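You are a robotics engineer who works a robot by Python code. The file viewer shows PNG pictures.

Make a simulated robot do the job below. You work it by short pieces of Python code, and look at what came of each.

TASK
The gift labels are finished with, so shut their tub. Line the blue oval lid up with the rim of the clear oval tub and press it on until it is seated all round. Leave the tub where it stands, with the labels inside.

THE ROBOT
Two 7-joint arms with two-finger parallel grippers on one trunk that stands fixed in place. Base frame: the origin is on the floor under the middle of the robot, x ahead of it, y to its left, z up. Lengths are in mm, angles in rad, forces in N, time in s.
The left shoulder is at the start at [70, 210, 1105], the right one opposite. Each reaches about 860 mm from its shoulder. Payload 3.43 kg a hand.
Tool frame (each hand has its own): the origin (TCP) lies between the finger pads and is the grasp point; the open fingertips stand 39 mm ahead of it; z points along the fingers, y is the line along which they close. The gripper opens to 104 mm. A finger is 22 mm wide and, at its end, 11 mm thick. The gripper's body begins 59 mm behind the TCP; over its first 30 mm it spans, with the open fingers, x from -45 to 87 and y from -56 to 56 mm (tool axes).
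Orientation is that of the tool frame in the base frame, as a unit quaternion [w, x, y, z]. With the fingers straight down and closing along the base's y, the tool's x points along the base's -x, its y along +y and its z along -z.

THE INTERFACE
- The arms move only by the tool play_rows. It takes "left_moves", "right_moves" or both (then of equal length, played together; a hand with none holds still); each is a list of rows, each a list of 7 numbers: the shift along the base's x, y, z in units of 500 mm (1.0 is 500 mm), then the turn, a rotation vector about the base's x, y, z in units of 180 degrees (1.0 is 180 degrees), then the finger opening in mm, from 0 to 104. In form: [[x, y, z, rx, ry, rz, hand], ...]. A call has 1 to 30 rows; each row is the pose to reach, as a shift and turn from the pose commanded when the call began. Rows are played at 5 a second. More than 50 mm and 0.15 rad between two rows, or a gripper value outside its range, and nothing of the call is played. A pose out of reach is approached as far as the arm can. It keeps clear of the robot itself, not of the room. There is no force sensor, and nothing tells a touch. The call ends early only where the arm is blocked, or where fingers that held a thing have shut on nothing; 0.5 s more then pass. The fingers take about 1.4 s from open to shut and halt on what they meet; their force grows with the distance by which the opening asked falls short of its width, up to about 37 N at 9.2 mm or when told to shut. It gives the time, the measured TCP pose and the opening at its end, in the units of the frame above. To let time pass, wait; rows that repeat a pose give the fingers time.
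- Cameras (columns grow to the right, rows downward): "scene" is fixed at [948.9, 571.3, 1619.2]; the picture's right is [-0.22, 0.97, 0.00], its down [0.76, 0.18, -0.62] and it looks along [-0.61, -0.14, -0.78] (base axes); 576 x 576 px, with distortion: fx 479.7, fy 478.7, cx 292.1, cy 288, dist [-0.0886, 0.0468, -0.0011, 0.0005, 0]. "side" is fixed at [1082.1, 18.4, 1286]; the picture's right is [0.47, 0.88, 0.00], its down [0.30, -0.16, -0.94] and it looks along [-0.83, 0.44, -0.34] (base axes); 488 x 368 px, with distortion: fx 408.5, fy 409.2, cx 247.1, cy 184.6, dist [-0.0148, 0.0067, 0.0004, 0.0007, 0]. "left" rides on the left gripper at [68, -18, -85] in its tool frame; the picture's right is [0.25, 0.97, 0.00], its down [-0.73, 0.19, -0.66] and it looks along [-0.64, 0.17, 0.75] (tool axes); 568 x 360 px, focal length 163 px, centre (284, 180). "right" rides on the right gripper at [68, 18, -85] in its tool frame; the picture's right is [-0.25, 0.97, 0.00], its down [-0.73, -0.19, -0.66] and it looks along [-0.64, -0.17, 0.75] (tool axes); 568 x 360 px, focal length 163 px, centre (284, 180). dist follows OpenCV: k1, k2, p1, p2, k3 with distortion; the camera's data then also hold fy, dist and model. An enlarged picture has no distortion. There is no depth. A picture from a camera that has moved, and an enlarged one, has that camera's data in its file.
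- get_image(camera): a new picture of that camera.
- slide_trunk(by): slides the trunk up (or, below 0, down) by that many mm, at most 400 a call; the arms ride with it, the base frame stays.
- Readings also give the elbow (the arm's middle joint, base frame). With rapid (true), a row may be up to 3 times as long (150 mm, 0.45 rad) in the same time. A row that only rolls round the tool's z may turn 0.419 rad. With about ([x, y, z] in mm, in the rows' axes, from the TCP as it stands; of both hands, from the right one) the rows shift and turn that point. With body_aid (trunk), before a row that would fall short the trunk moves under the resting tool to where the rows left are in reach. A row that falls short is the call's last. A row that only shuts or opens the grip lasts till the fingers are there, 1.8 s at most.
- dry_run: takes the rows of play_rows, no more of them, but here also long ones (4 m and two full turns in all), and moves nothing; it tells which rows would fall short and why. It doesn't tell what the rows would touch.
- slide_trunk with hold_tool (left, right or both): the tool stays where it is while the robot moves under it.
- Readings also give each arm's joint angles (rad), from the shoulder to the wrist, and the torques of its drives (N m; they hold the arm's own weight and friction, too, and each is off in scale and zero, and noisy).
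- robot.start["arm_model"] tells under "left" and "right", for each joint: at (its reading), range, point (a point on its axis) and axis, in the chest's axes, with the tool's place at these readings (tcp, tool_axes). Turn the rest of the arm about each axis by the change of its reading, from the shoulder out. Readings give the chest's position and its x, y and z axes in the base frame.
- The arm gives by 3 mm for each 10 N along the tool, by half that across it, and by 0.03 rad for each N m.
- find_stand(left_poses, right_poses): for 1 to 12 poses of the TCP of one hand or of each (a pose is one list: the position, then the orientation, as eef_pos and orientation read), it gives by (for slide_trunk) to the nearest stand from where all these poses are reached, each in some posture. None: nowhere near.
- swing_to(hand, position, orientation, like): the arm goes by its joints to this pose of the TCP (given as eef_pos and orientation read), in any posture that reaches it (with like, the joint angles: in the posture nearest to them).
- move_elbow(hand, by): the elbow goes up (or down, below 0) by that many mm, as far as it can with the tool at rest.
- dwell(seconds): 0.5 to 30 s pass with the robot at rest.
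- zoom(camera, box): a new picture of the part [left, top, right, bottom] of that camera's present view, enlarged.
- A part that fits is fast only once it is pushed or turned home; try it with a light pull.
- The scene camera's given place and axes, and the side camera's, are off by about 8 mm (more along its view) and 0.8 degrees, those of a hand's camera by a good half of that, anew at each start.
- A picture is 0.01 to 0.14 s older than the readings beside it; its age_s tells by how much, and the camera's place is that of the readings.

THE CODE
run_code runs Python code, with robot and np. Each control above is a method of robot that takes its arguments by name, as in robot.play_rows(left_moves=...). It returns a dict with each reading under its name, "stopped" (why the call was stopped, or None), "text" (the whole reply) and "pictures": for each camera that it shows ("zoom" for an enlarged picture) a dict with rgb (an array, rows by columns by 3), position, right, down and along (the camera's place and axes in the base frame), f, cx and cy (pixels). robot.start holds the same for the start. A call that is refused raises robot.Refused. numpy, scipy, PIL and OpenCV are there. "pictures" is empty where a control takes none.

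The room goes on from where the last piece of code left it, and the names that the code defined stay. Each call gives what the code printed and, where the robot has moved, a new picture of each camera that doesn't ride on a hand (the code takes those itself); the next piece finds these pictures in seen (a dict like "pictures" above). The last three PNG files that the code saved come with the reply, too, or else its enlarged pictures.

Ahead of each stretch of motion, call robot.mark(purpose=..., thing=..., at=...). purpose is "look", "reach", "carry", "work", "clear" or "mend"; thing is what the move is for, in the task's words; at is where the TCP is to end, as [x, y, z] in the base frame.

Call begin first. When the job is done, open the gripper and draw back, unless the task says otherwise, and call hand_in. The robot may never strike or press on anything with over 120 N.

Request:
begin()

```text
The code runs in /workdir/runs/start0.
time_s: 0.0
left_eef_pos: [342.2, 499.8, 1024.8]
left_orientation: [-0.001, 0.001, 1.0, -0.001]
left_width: 103.9
left_joint angles: [-0.017, 2.381, -0.202, 1.939, -1.026, 0.667, 2.053]
left_joint torques: [11.56, 16.62, 6.24, -4.21, -0.19, 0.21, 0.18]
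left_elbow: [102.8, 457.6, 1356.4]
right_eef_pos: [376.6, 29.3, 993.1]
right_orientation: [0.001, 0.0, 1.0, -0.001]
right_width: 103.8
right_joint angles: [2.346, 0.045, -1.888, 2.016, -0.967, 0.578, -2.688]
right_joint torques: [16.68, 3.7, 3.83, -4.41, 0.25, 0.13, -0.07]
right_elbow: [333.7, -195.5, 1346.3]
trunk travel left (down, up): [-599.0, 341.0]
chest position: [3.5, 1.8, 1104.7]
chest axes: [[1.0, 0.0, -0.0028], [0.0, 1.0, -0.0021], [0.0028, 0.0021, 1.0]]
at 0 s; pictures: scene, side
```

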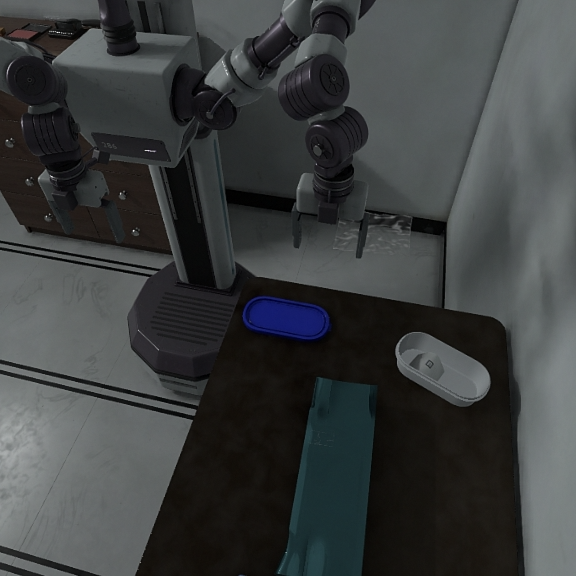

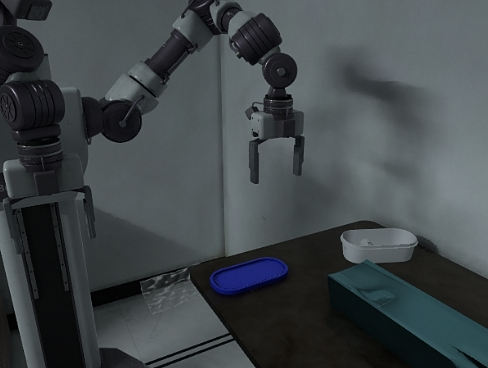

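```python
from PIL import Image
import json
def save(p,name,scale=1):
    im=Image.fromarray(p['rgb'].astype('uint8'))
    if scale!=1: im=im.resize((im.width*scale,im.height*scale),Image.LANCZOS)
    im.save(name)
def info(p): return {k:(np.round(v,4).tolist() if not isinstance(v,str) else v) for k,v in p.items() if k!='rgb'}
print(robot.start.keys())
print(robot.start['arm_model'])
for k,p in robot.start['pictures'].items(): print(k,info(p))
Z={}
Z['s_lid']=robot.zoom(camera='scene',box=[235,265,339,369])['pictures']['zoom']
Z['s_tub']=robot.zoom(camera='scene',box=[385,310,501,426])['pictures']['zoom']
Z['l0']=robot.get_image(camera='left')['pictures']['left']
for k in Z: print(k,Z[k]['rgb'].shape,info(Z[k])); save(Z[k],k+'.png')
```

```text
dict_keys(['stopped', 'text', 'time_s', 'left_eef_pos', 'left_orientation', 'left_width', 'left_joint angles', 'left_joint torques', 'left_elbow', 'right_eef_pos', 'right_orientation', 'right_width', 'right_joint angles', 'right_joint torques', 'right_elbow', 'trunk travel left (down, up)', 'chest position', 'chest axes', 'pictures', 'arm_model'])
{'left': {'at': [-0.01763, 2.38011, -0.20176, 1.93924, -1.02678, 0.66619, 2.05321], 'range': [[-1.15192, 2.96706], [-0.40143, 2.56563], [-2.56563, 2.56563], [0.03491, 2.51327], [-1.46608, 1.46608], [-2.00713, 2.00713], [-3.00197, 3.00197]], 'point': [[66.9, 136.6, 0.7], [66.9, 207.2, 0.9], [68.0, 280.6, 78.1], [100.3, 456.1, 253.8], [313.9, 452.1, 182.6], [335.9, 493.8, 123.3], [336.1, 493.9, 68.3]], 'axis': [[0.0, -1.0, -0.0021], [0.9999, 0.0, -0.0149], [-0.0108, -0.6885, -0.7252], [-0.2104, 0.7106, -0.6715], [-0.3621, -0.6946, -0.6216], [-0.8859, 0.4639, -0.0023], [-0.0042, -0.003, 1.0]], 'slides': [False, False, False, False, False, False, False], 'tcp': [336.7, 494.4, -76.2], 'tool_axes':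 [[-1.0, 0.0, -0.0042], [0.0, 1.0, 0.003], [0.0042, 0.003, -1.0]]}, 'right': {'at': [2.34625, 0.04555, -1.88897, 2.0162, -0.96621, 0.57718, -2.68728], 'range': [[-1.15192, 2.96706], [-0.40143, 2.56563], [-2.56563, 2.56563], [0.03491, 2.51327], [-1.46608, 1.46608], [-2.00713, 2.00713], [-3.00197, 3.00197]], 'point': [[66.9, -141.1, 0.1], [66.9, -211.8, 0.0], [142.7, -216.8, 74.7], [327.1, -199.7, 243.3], [331.9, 7.1, 154.2], [369.3, 25.4, 91.0], [369.6, 25.6, 36.0]], 'axis': [[0.0, -1.0, -0.0021], [0.7021, 0.0015, -0.7121], [0.7114, -0.047, 0.7012], [-0.6567, 0.311, 0.687], [0.7499, 0.3665, 0.5508], [-0.4395, 0.8983, 0.0006], [0.0052, 0.0032, -1.0]], 'slides': [False, False, False, False, False, False, False], 'tcp': [370.4, 26.1, -108.5], 'tool_axes': [[-1.0, -0.0007, -0.0052], [-0.0007, 1.0, 0.0032], [0.0052, 0.0032, -1.0]]}}
scene {'position': [948.9, 571.3, 1619.2], 'right': [-0.2235, 0.9747, 0.0], 'down': [0.764, 0.1752, -0.6209], 'along': [-0.6052, -0.1388, -0.7839], 'f': 479.7, 'cx': 292.1, 'cy': 288.0, 'fy': 478.7, 'dist': [-0.0886, 0.0468, -0.0011, 0.0005, 0.0], 'model': 'radial', 'age_s': 0.044}
right {'position': [307.6, 49.2, 1077.2], 'right': [0.2536, 0.9673, -0.0012], 'down': [0.7306, -0.1908, 0.6556], 'along': [0.634, -0.1672, -0.755], 'f': 162.7, 'cx': 284.0, 'cy': 180.0, 'age_s': 0.021}
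left {'position': [274.2, 481.6, 1107.9], 'right': [-0.2539, 0.9672, -0.0002], 'down': [0.7301, 0.1918, 0.6559], 'along': [0.6344, 0.1664, -0.7548], 'f': 162.7, 'cx': 284.0, 'cy': 180.0, 'age_s': 0.032}
side {'position': [1082.1, 18.4, 1286.0], 'right': [0.4714, 0.8819, 0.0], 'down': [0.3009, -0.1608, -0.94], 'along': [-0.829, 0.4431, -0.3412], 'f': 408.5, 'cx': 247.1, 'cy': 184.6, 'fy': 409.2, 'dist': [-0.0148, 0.0067, 0.0004, 0.0007, 0.0], 'model': 'radial', 'age_s': 0.02}
s_lid (576, 576, 3) {'position': [948.9, 571.3, 1619.2], 'right': [-0.2235, 0.9747, 0.0], 'down': [0.764, 0.1752, -0.6209], 'along': [-0.6052, -0.1388, -0.7839], 'f': 2641.2, 'cx': 316.2, 'cy': 126.8, 'age_s': 0.044}
s_tub (576, 576, 3) {'position': [948.9, 571.3, 1619.2], 'right': [-0.2235, 0.9747, 0.0], 'down': [0.764, 0.1752, -0.6209], 'along': [-0.6052, -0.1388, -0.7839], 'f': 2297.4, 'cx': -446.6, 'cy': -103.9, 'age_s': 0.044}
l0 (360, 568, 3) {'position': [274.2, 481.6, 1107.9], 'right': [-0.2539, 0.9672, -0.0002], 'down': [0.7301, 0.1918, 0.6559], 'along': [0.6344, 0.1664, -0.7548], 'f': 162.7, 'cx': 284.0, 'cy': 180.0, 'age_s': 0.032}
at 0 s; pictures: s_lid.png, s_tub.png, l0.png
```

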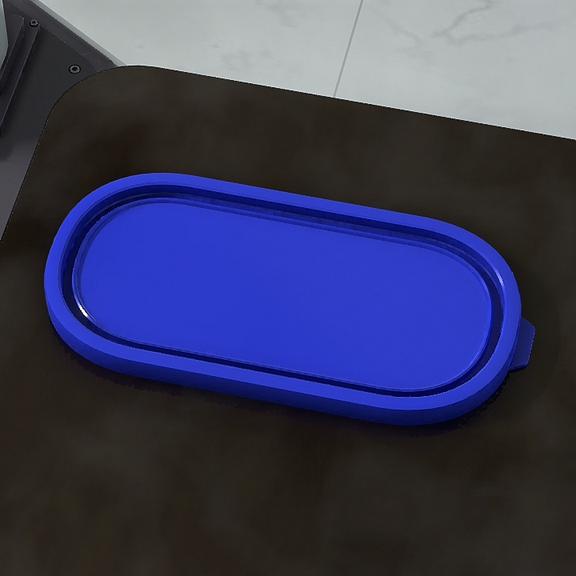

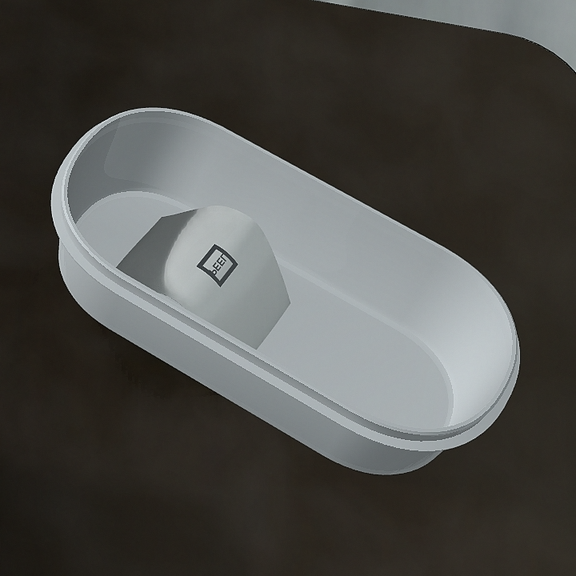

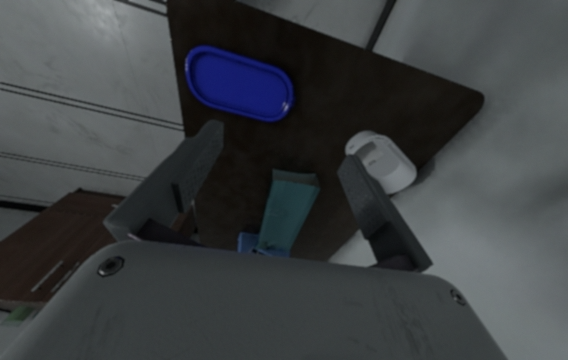

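```python
Z['d_lid']=robot.zoom(camera='side',box=[204,244,294,312])['pictures']['zoom']
Z['d_tub']=robot.zoom(camera='side',box=[334,212,424,280])['pictures']['zoom']
Z['l_lid']=robot.zoom(camera='left',box=[160,30,318,130])['pictures']['zoom']
for k in ['d_lid','d_tub','l_lid']: print(k,Z[k]['rgb'].shape,info(Z[k])); save(Z[k],k+'.png',2)
```

```text
d_lid (372, 488, 3) {'position': [1082.1, 18.4, 1286.0], 'right': [0.4714, 0.8819, 0.0], 'down': [0.3009, -0.1608, -0.94], 'along': [-0.829, 0.4431, -0.3412], 'f': 2211.7, 'cx': 233.9, 'cy': -319.2, 'age_s': 0.02}
d_tub (372, 488, 3) {'position': [1082.1, 18.4, 1286.0], 'right': [0.4714, 0.8819, 0.0], 'down': [0.3009, -0.1608, -0.94], 'along': [-0.829, 0.4431, -0.3412], 'f': 2207.7, 'cx': -470.0, 'cy': -145.9, 'age_s': 0.02}
l_lid (360, 568, 3) {'position': [274.2, 481.6, 1107.9], 'right': [-0.2539, 0.9672, -0.0002], 'down': [0.7301, 0.1918, 0.6559], 'along': [0.6344, 0.1664, -0.7548], 'f': 585.0, 'cx': 445.8, 'cy': 539.5, 'age_s': 0.032}
at 0 s; pictures: d_lid.png, d_tub.png, l_lid.png
```

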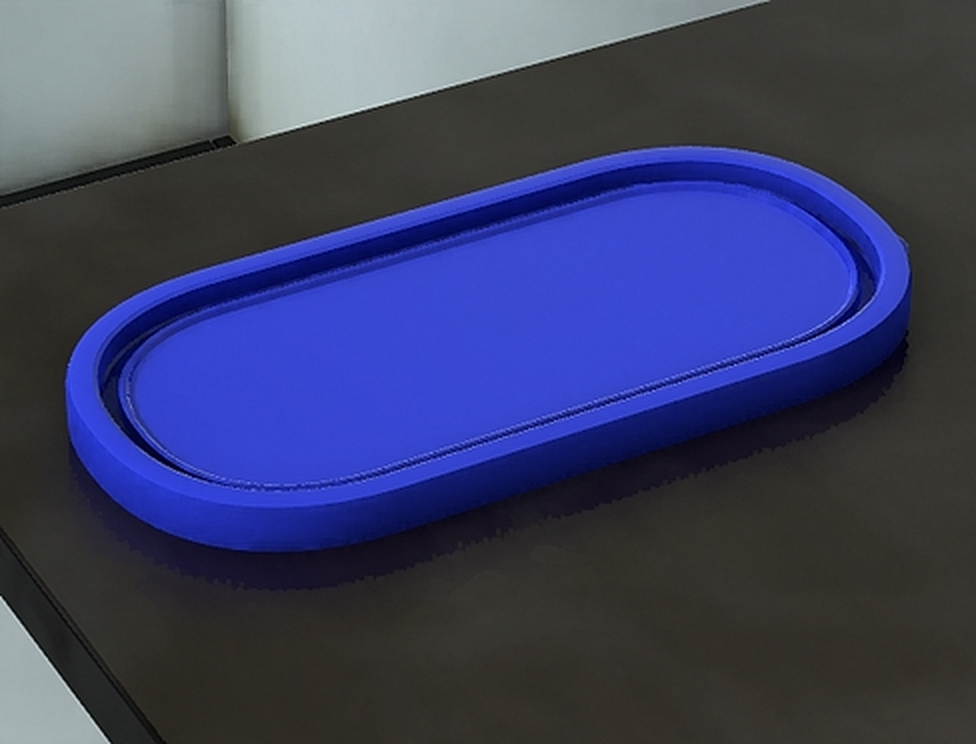

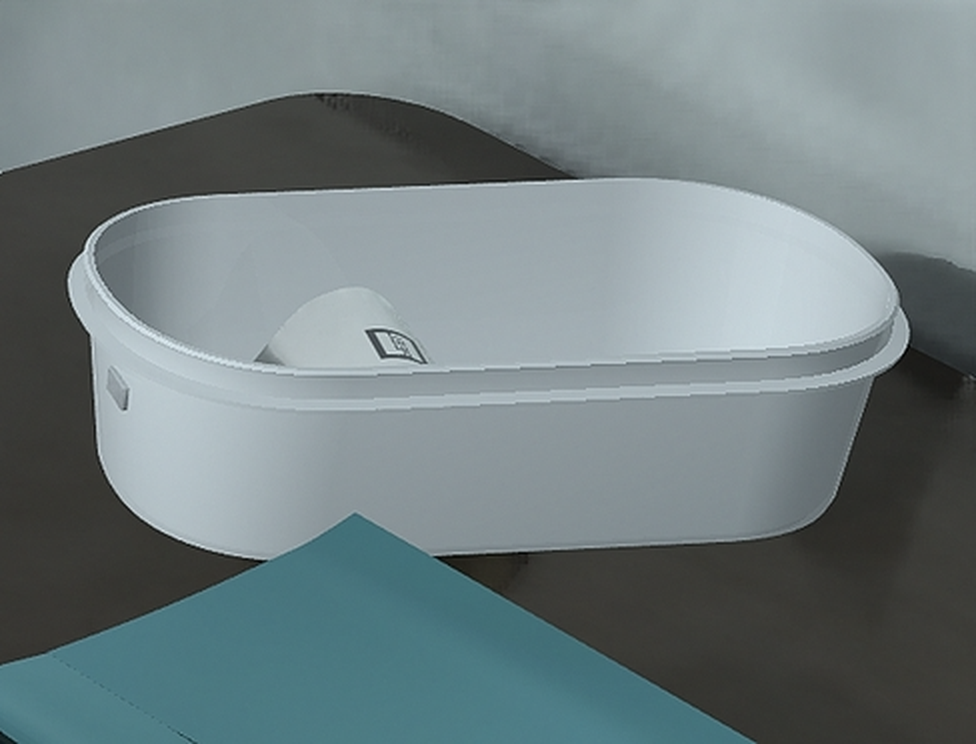

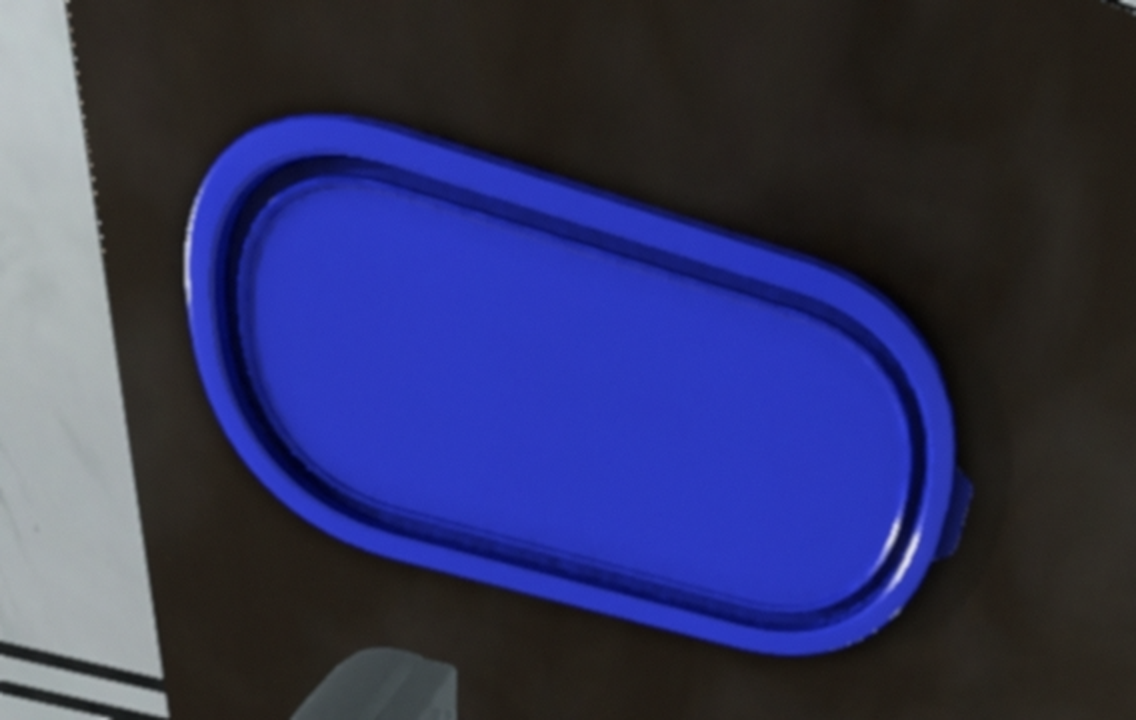

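```python
import cv2
from scipy.optimize import least_squares
from scipy.spatial.transform import Rotation as Rot
def ray(p,u,v):
    x=(u-p['cx'])/p['f']; y=(v-p['cy'])/p.get('fy',p['f'])
    if 'dist' in p and p['dist'] is not None:
        K=np.array([[p['f'],0,p['cx']],[0,p['fy'],p['cy']],[0,0,1]])
        x,y=cv2.undistortPoints(np.array([[[u,v]]],float),K,np.array(p['dist']))[0,0]
    d=x*np.array(p['right'])+y*np.array(p['down'])+np.array(p['along'])
    return np.array(p['position'],float),d/np.linalg.norm(d)
def proj(p,X):
    X=np.atleast_2d(X)-np.array(p['position'])
    c=np.stack([X@np.array(p['right']),X@np.array(p['down']),X@np.array(p['along'])],1)
    if 'dist' in p and p['dist'] is not None:
        K=np.array([[p['f'],0,p['cx']],[0,p['fy'],p['cy']],[0,0,1]])
        return cv2.projectPoints(c,np.zeros(3),np.zeros(3),K,np.array(p['dist']))[0][:,0]
    return np.stack([p['cx']+p['f']*c[:,0]/c[:,2],p['cy']+p['f']*c[:,1]/c[:,2]],1)
def tri(*obs):
    A=np.zeros((3,3));b=np.zeros(3);R=[]
    for p,u,v in obs:
        o,d=ray(p,u,v);M=np.eye(3)-np.outer(d,d);A+=M;b+=M@o;R.append((o,M))
    X=np.linalg.solve(A,b)
    return X,[round(float(np.linalg.norm(M@(X-o))),1) for o,M in R]
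def onz(p,u,v,z):
    o,d=ray(p,u,v); return o+d*(z-o[2])/d[2]
print('lid ctr',tri((Z['s_lid'],283,291),(Z['d_lid'],244,162),(Z['l_lid'],294,200)))
print('lid ctr',tri((Z['s_lid'],283,291),(Z['d_lid'],244,162)))
print('label',tri((Z['s_tub'],217,265),(Z['d_tub'],198,173)))
print('tub rim ctr',tri((Z['s_tub'],289,270),(Z['d_tub'],246,137)))
Z['r0']=robot.get_image(camera='right')['pictures']['right']
Z['s_g']=robot.zoom(camera='scene',box=[280,165,380,265])['pictures']['zoom']
Z['d_g']=robot.zoom(camera='side',box=[210,95,343,195])['pictures']['zoom']
for k in ['r0','s_g','d_g']: print(k,Z[k]['rgb'].shape,info(Z[k])); save(Z[k],k+'.png',2)
```

```text
lid ctr (array([358.73600478, 419.50063919, 757.92129007]), [8.7, 10.1, 1.9])
lid ctr (array([357.80652948, 418.71120181, 757.34499402]), [9.4, 9.4])
label (array([428.25168128, 727.8989182 , 792.52225168]), [8.5, 8.5])
tub rim ctr (array([431.94253524, 753.25227927, 806.34541061]), [9.2, 9.2])
r0 (360, 568, 3) {'position': [307.6, 49.2, 1077.2], 'right': [0.2536, 0.9673, -0.0012], 'down': [0.7306, -0.1908, 0.6556], 'along': [0.634, -0.1672, -0.755], 'f': 162.7, 'cx': 284.0, 'cy': 180.0, 'age_s': 0.021}
s_g (576, 576, 3) {'position': [948.9, 571.3, 1619.2], 'right': [-0.2235, 0.9747, 0.0], 'down': [0.764, 0.1752, -0.6209], 'along': [-0.6052, -0.1388, -0.7839], 'f': 2732.2, 'cx': 70.4, 'cy': 707.2, 'age_s': 0.044}
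d_g (372, 488, 3) {'position': [1082.1, 18.4, 1286.0], 'right': [0.4714, 0.8819, 0.0], 'down': [0.3009, -0.1608, -0.94], 'along': [-0.829, 0.4431, -0.3412], 'f': 1496.7, 'cx': 136.0, 'cy': 331.1, 'age_s': 0.02}
at 0 s; pictures: r0.png, s_g.png, d_g.png
```

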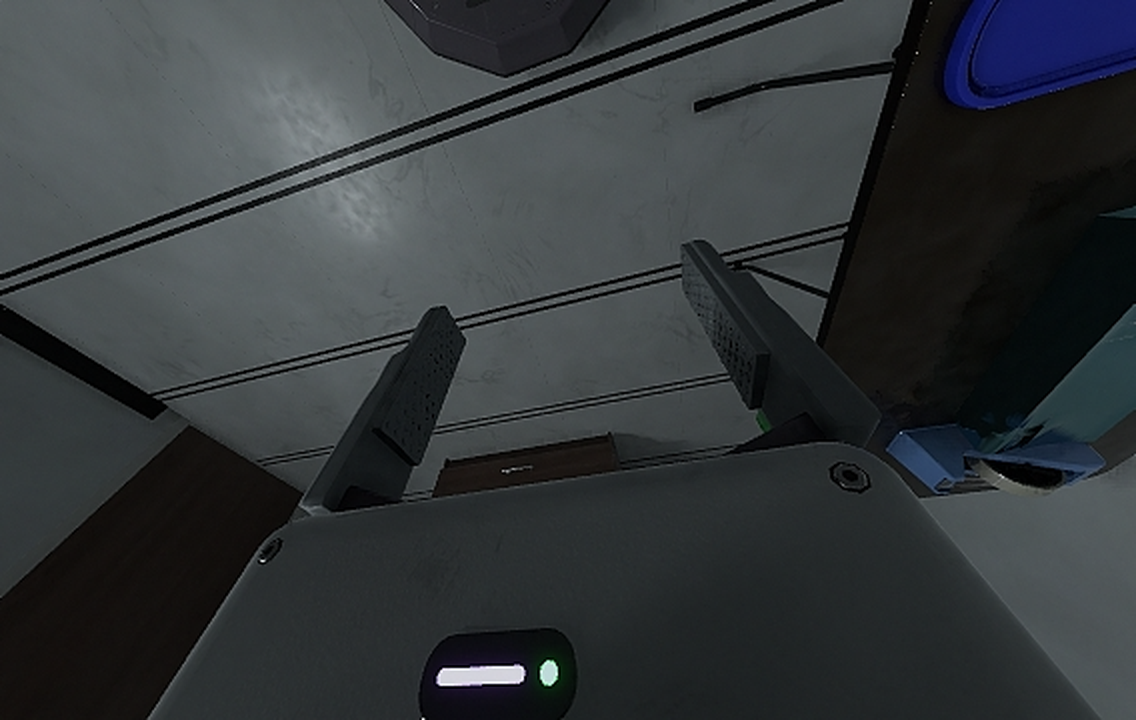

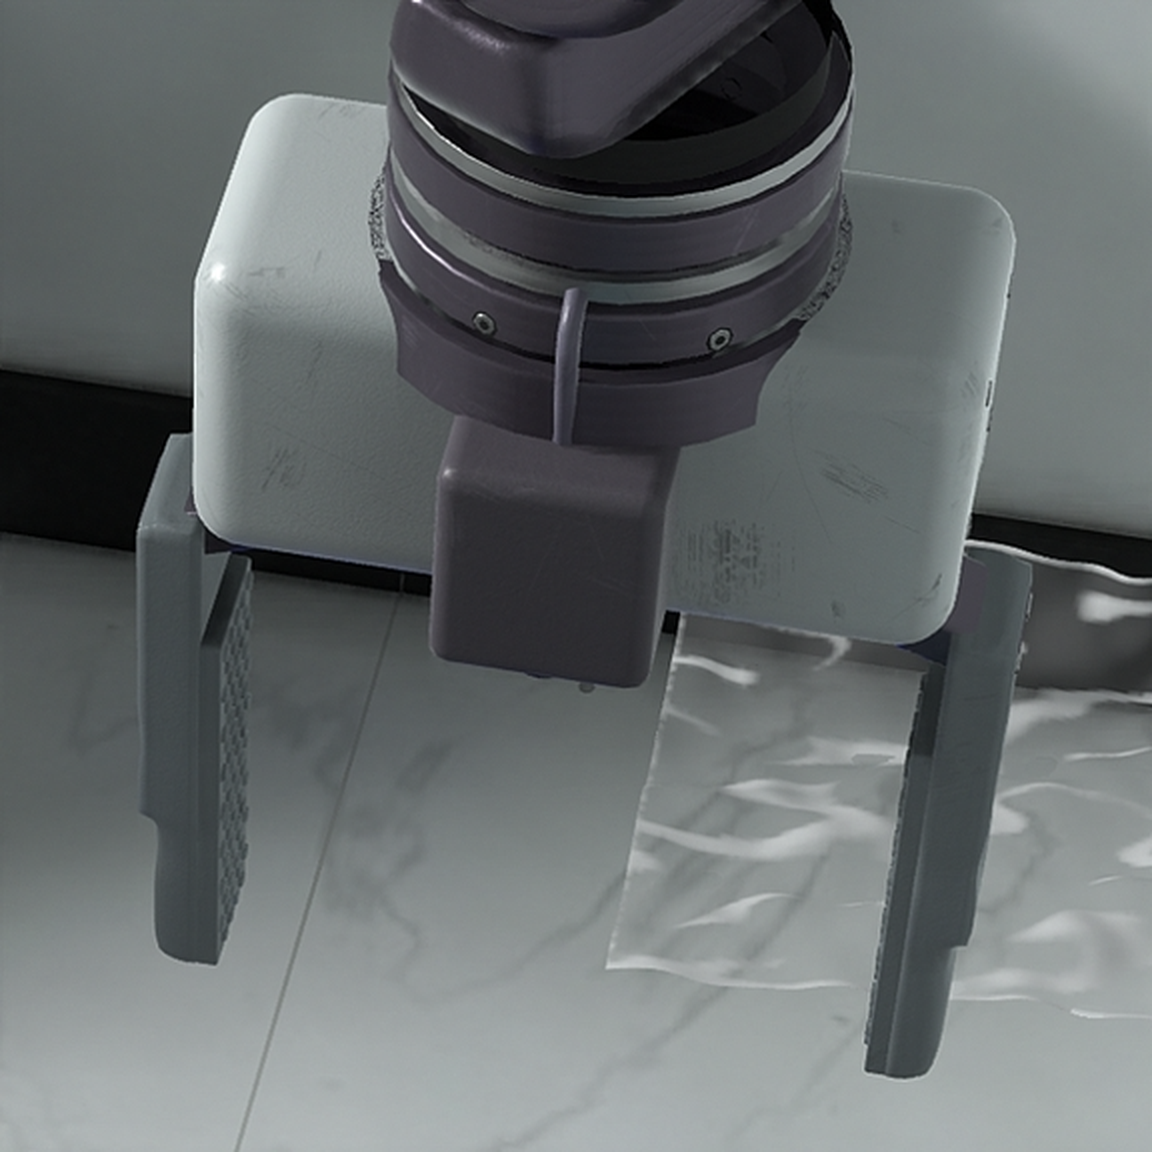

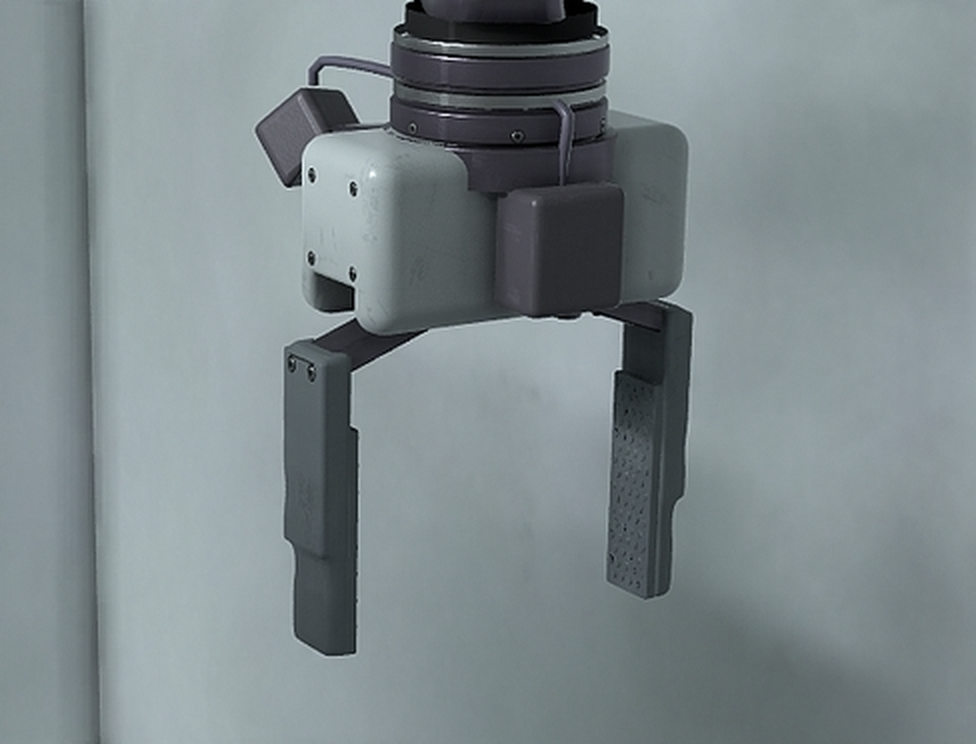

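```python
Z['s_gr']=robot.zoom(camera='scene',box=[30,150,140,260])['pictures']['zoom']
Z['d_gr']=robot.zoom(camera='side',box=[0,150,133,250])['pictures']['zoom']
for k in ['s_gr','d_gr']: print(k,Z[k]['rgb'].shape,info(Z[k])); save(Z[k],k+'.png',2)
def rect(p,c,z,half=120,s=3):
    xs=np.arange(-half,half,1/s)
    Y,X=np.meshgrid(c[1]+xs,c[0]+xs)
    P=np.stack([X.ravel(),Y.ravel(),np.full(X.size,z)],1)
    uv=proj(p,P).reshape(X.shape+(2,)).astype('float32')
    return cv2.remap(p['rgb'].astype('uint8'),uv[...,0],uv[...,1],cv2.INTER_CUBIC)
im=np.hstack([rect(Z['s_lid'],(358,428),758),rect(Z['s_tub'],(435,760),806)])
Image.fromarray(im).save('rect.png')
```

```text
s_gr (576, 576, 3) {'position': [948.9, 571.3, 1619.2], 'right': [-0.2235, 0.9747, 0.0], 'down': [0.764, 0.1752, -0.6209], 'along': [-0.6052, -0.1388, -0.7839], 'f': 2376.5, 'cx': 1336.5, 'cy': 709.7, 'age_s': 0.044}
d_gr (372, 488, 3) {'position': [1082.1, 18.4, 1286.0], 'right': [0.4714, 0.8819, 0.0], 'down': [0.3009, -0.1608, -0.94], 'along': [-0.829, 0.4431, -0.3412], 'f': 1484.9, 'cx': 903.4, 'cy': 130.1, 'age_s': 0.02}
at 0 s; pictures: s_gr.png, d_gr.png, rect.png
```

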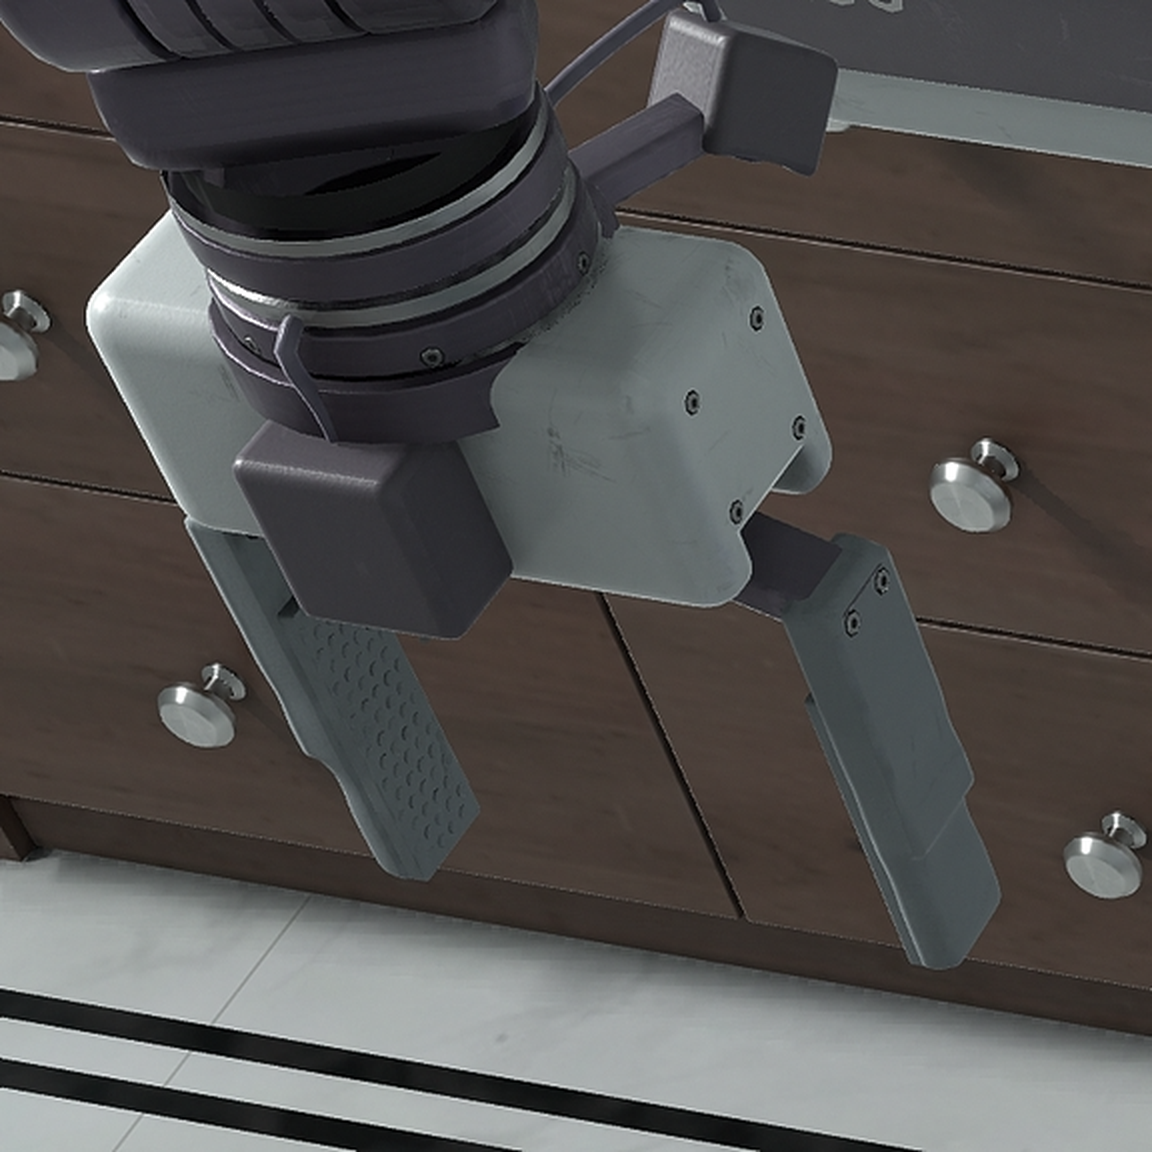

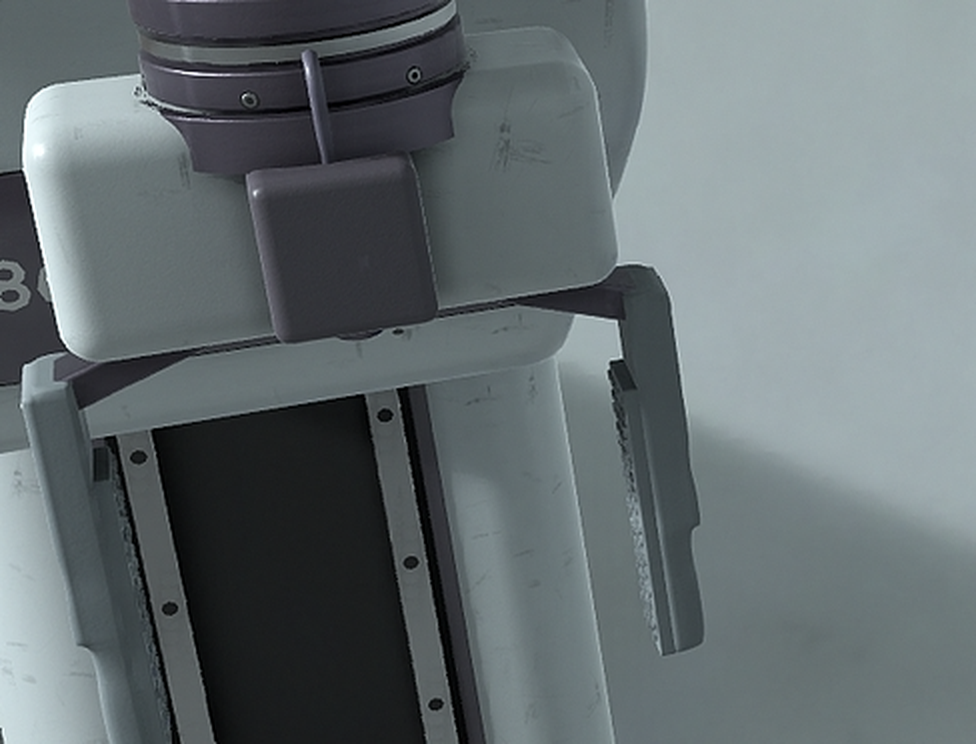

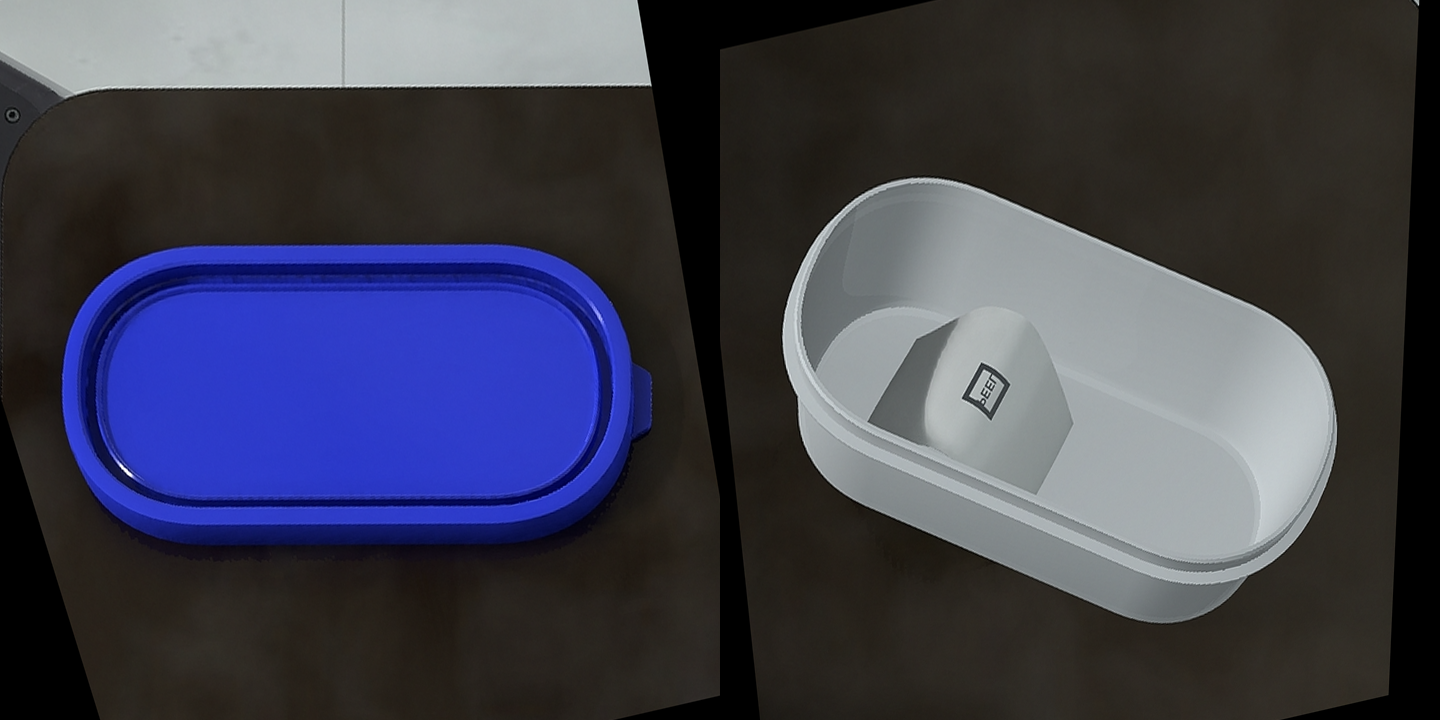

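```python
from scipy.ndimage import map_coordinates, gaussian_filter
def q2R(q): return Rot.from_quat([q[1],q[2],q[3],q[0]]).as_matrix()
def R2q(R):
    q=Rot.from_matrix(R).as_quat(); return [q[3],q[0],q[1],q[2]]
def corr(p,d):
    # d: shift (cam axes, mm), rot (cam axes, deg)
    A=np.array([p['right'],p['down'],p['along']],float).T
    U,_,Vt=np.linalg.svd(A);A=U@Vt
    q=dict(p); q['position']=np.array(p['position'])+A@d[:3]
    B=A@Rot.from_rotvec(np.radians(d[3:6])).as_matrix()
    q['right'],q['down'],q['along']=B.T
    return q
def back(p,uv,z):
    uv=np.atleast_2d(uv)
    d=np.outer((uv[:,0]-p['cx'])/p['f'],p['right'])+np.outer((uv[:,1]-p['cy'])/p['f'],p['down'])+np.array(p['along'])
    o=np.array(p['position'],float)
    return o+d*((z-o[2])/d[:,2])[:,None]
def sdf(P,c,yaw,a,b,r):
    # long axis direction = (sin yaw, cos yaw): yaw from +y toward +x
    e=np.array([np.sin(yaw),np.cos(yaw)]);n=np.array([np.cos(yaw),-np.sin(yaw)])
    D=P[:,:2]-c; u=np.abs(D@e)-(a-r); v=np.abs(D@n)-(b-r)
    return np.hypot(np.maximum(u,0),np.maximum(v,0))+np.minimum(np.maximum(u,v),0)-r
def curve(c,yaw,a,b,r,z,N=160):
    e=np.array([np.sin(yaw),np.cos(yaw)]);n=np.array([np.cos(yaw),-np.sin(yaw)])
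    pts=[]
    for k,(su,sv) in enumerate([(1,1),(-1,1),(-1,-1),(1,-1)]):
        t=np.linspace(k*np.pi/2,(k+1)*np.pi/2,60)
        pts.append(np.stack([su*(a-r)+r*np.cos(t),sv*(b-r)+r*np.sin(t)],1))
    pts=np.vstack(pts+[pts[0][:1]]); s=np.r_[0,np.cumsum(np.linalg.norm(np.diff(pts,axis=0),axis=1)+1e-9)]
    ss=np.linspace(0,s[-1],N,endpoint=False); u=np.interp(ss,s,pts[:,0]);v=np.interp(ss,s,pts[:,1])
    xy=np.array(c)+np.outer(u,e)+np.outer(v,n)
    return np.c_[xy,np.full(N,z)]
def eres(p,uv,c,yaw,a,b,r,z):
    f=lambda w: sdf(back(p,w,z),np.array(c),yaw,a,b,r)
    s=f(uv); g=np.hypot(f(uv+[.5,0])-f(uv-[.5,0]),f(uv+[0,.5])-f(uv-[0,.5]))
    return s/g
def bluecont(p,th=18):
    im=gaussian_filter(p['rgb'].astype(float),(0.7,0.7,0)); bl=im[...,2]-(im[...,0]+im[...,1])/2
    m=(bl>th).astype('uint8'); m=cv2.morphologyEx(m,cv2.MORPH_OPEN,np.ones((3,3)))
    cs,_=cv2.findContours(m,cv2.RETR_EXTERNAL,cv2.CHAIN_APPROX_NONE); c=max(cs,key=cv2.contourArea)[:,0].astype(float)
    cs=gaussian_filter(c,(4,0),mode='wrap'); t=np.roll(cs,-1,0)-np.roll(cs,1,0); n=np.c_[t[:,1],-t[:,0]]; n/=np.linalg.norm(n,axis=1)[:,None]
    if np.mean(np.sum(n*(cs-cs.mean(0)),1))<0:n=-n
    out=[];ts=np.arange(-5,3.01,0.1)
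    for P,N in zip(cs[::8],n[::8]):
        L=P+np.outer(ts,N); v=map_coordinates(bl,[L[:,1],L[:,0]],order=3,mode='nearest'); out.append(L[np.argmin(np.gradient(v))])
    return np.array(out)
E={k:bluecont(Z[k]) for k in ['s_lid','d_lid','l_lid']}
def draw(p,name,pts=(),curves=(),s=2,gain=1.0):
    im=cv2.resize(np.clip(p['rgb']*gain,0,255).astype('uint8'),None,fx=s,fy=s,interpolation=cv2.INTER_CUBIC)
    cols=[(255,255,0),(0,255,0),(255,0,255),(0,255,255),(255,128,0)]
    for i,c in enumerate(curves): cv2.polylines(im,[np.round(((c+.5)*s-.5)*16).astype('int32')],True,cols[i%5],1,cv2.LINE_AA,4)
    for P in pts: cv2.circle(im,tuple(int(x) for x in np.round((P+.5)*s-.5)),2,(255,0,0),-1)
    if name: Image.fromarray(im).save(name)
    return im
for k in E: draw(Z[k],k+'.png',E[k])
```

```text
at 0 s; pictures: s_lid.png, d_lid.png, l_lid.png
```

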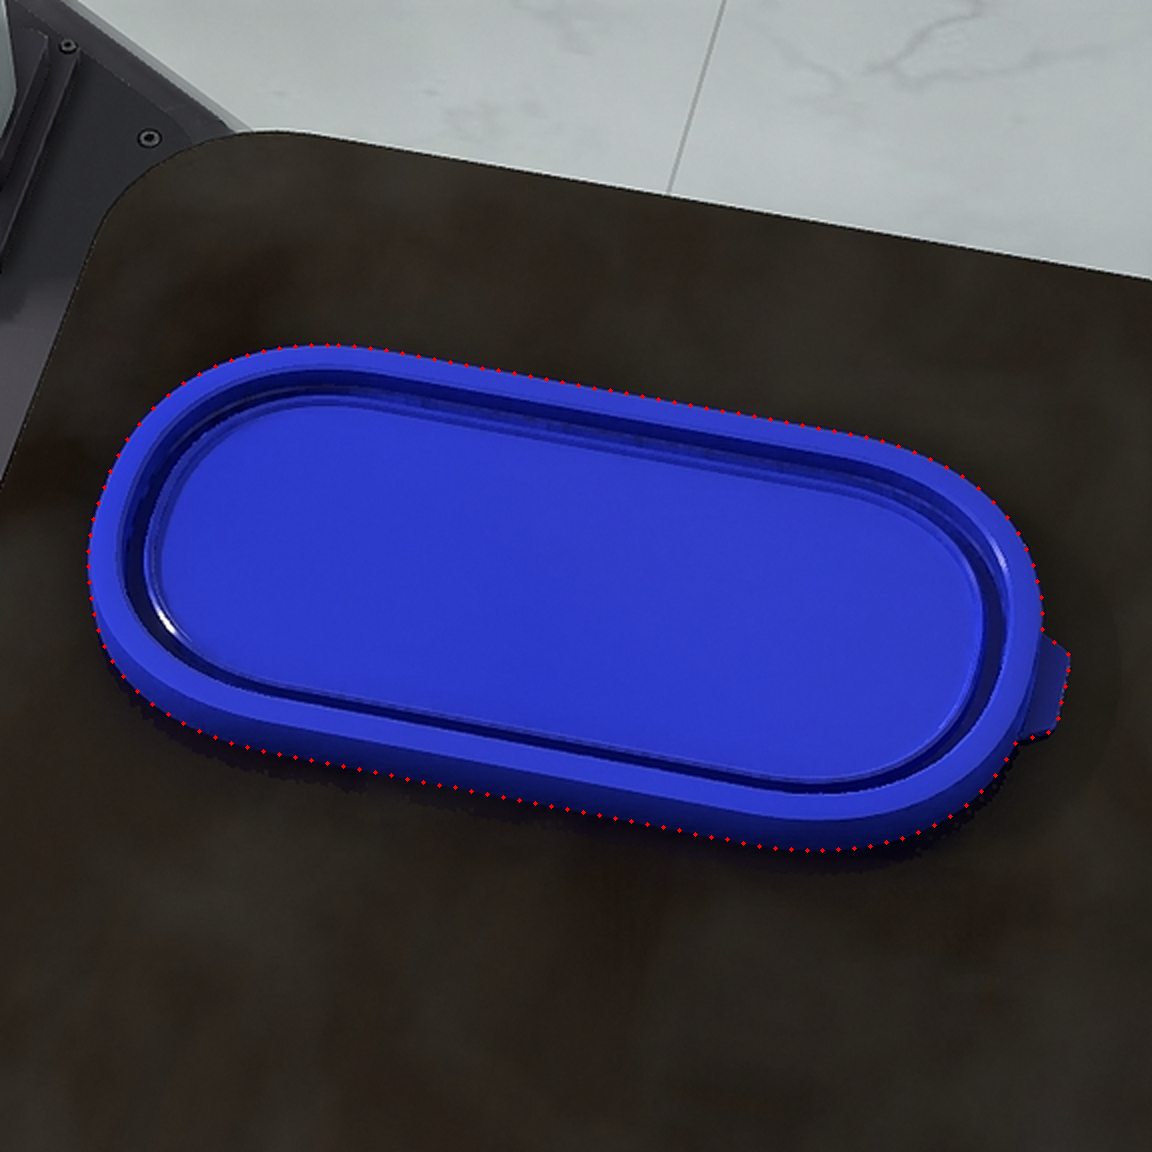

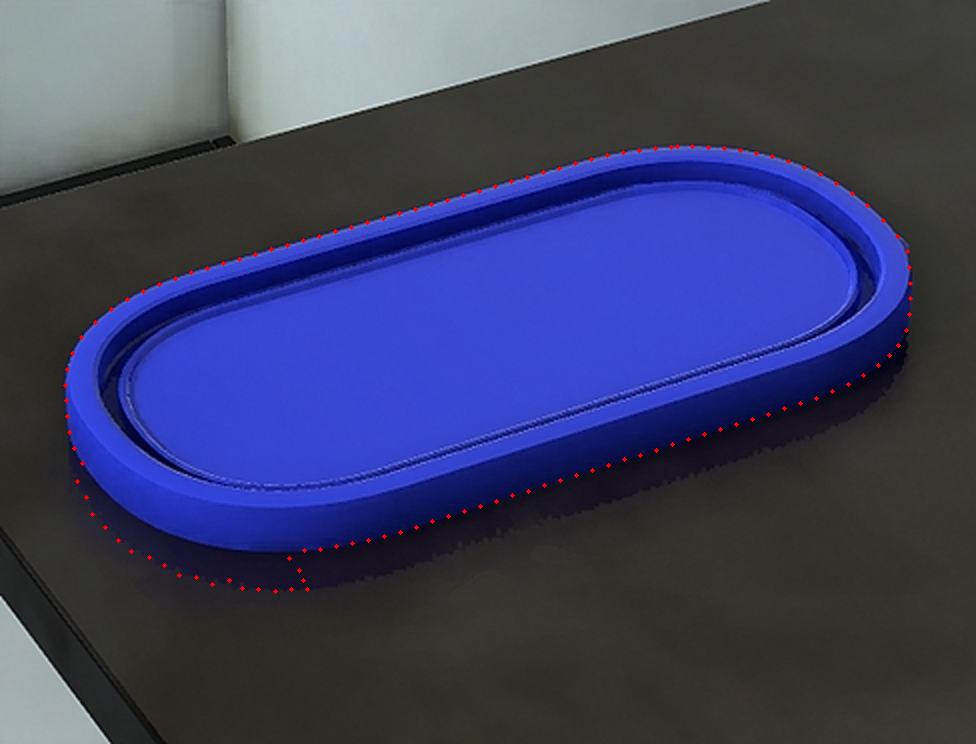

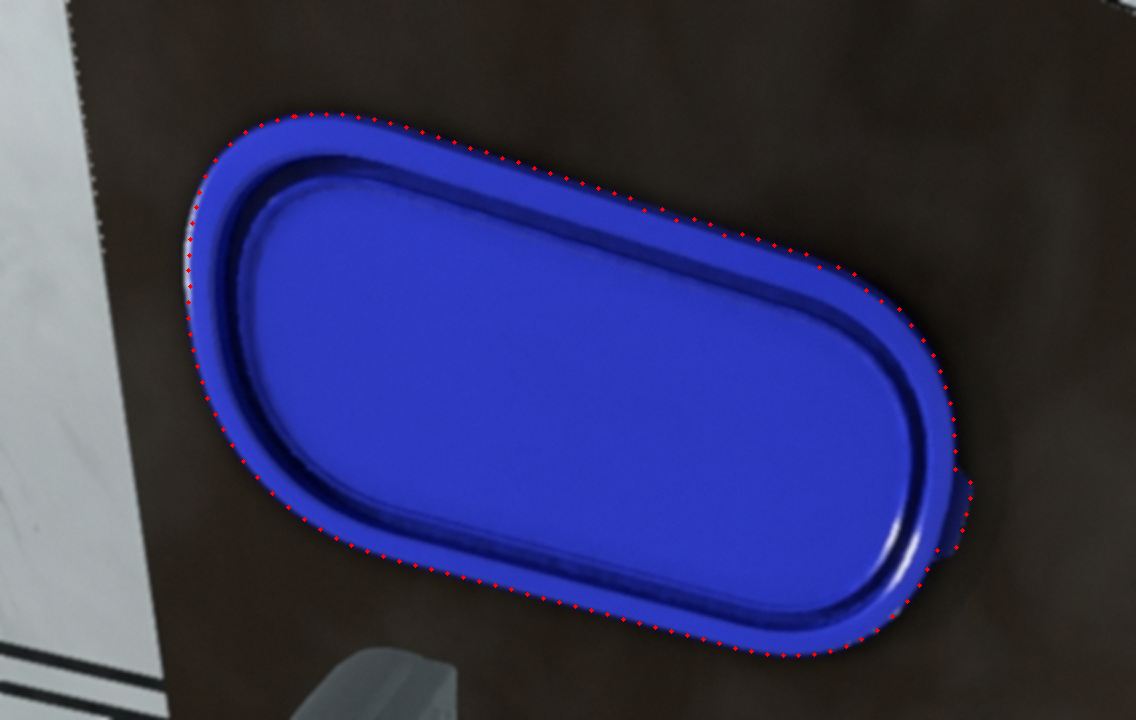

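```python
E['d_lid']=bluecont(Z['d_lid'],32)
Z['l_tub']=robot.zoom(camera='left',box=[315,120,450,205])['pictures']['zoom']
Z['l_f1']=robot.zoom(camera='left',box=[110,110,290,224])['pictures']['zoom']
Z['l_f2']=robot.zoom(camera='left',box=[290,140,470,254])['pictures']['zoom']
for k in ['l_tub','l_f1','l_f2']: print(k,info(Z[k])); draw(Z[k],k+'.png',gain=1.0 if k=='l_tub' else 1.8)
```

```text
l_tub {'position': [274.2, 481.6, 1107.9], 'right': [-0.2539, 0.9672, -0.0002], 'down': [0.7301, 0.1918, 0.6559], 'along': [0.6344, 0.1664, -0.7548], 'f': 684.6, 'cx': -130.4, 'cy': 253.6, 'age_s': 0.032}
l_f1 {'position': [274.2, 481.6, 1107.9], 'right': [-0.2539, 0.9672, -0.0002], 'down': [0.7301, 0.1918, 0.6559], 'along': [0.6344, 0.1664, -0.7548], 'f': 513.5, 'cx': 549.1, 'cy': 221.0, 'age_s': 0.032}
l_f2 {'position': [274.2, 481.6, 1107.9], 'right': [-0.2539, 0.9672, -0.0002], 'down': [0.7301, 0.1918, 0.6559], 'along': [0.6344, 0.1664, -0.7548], 'f': 513.5, 'cx': -18.9, 'cy': 126.4, 'age_s': 0.032}
at 0 s; pictures: l_tub.png, l_f1.png, l_f2.png
```

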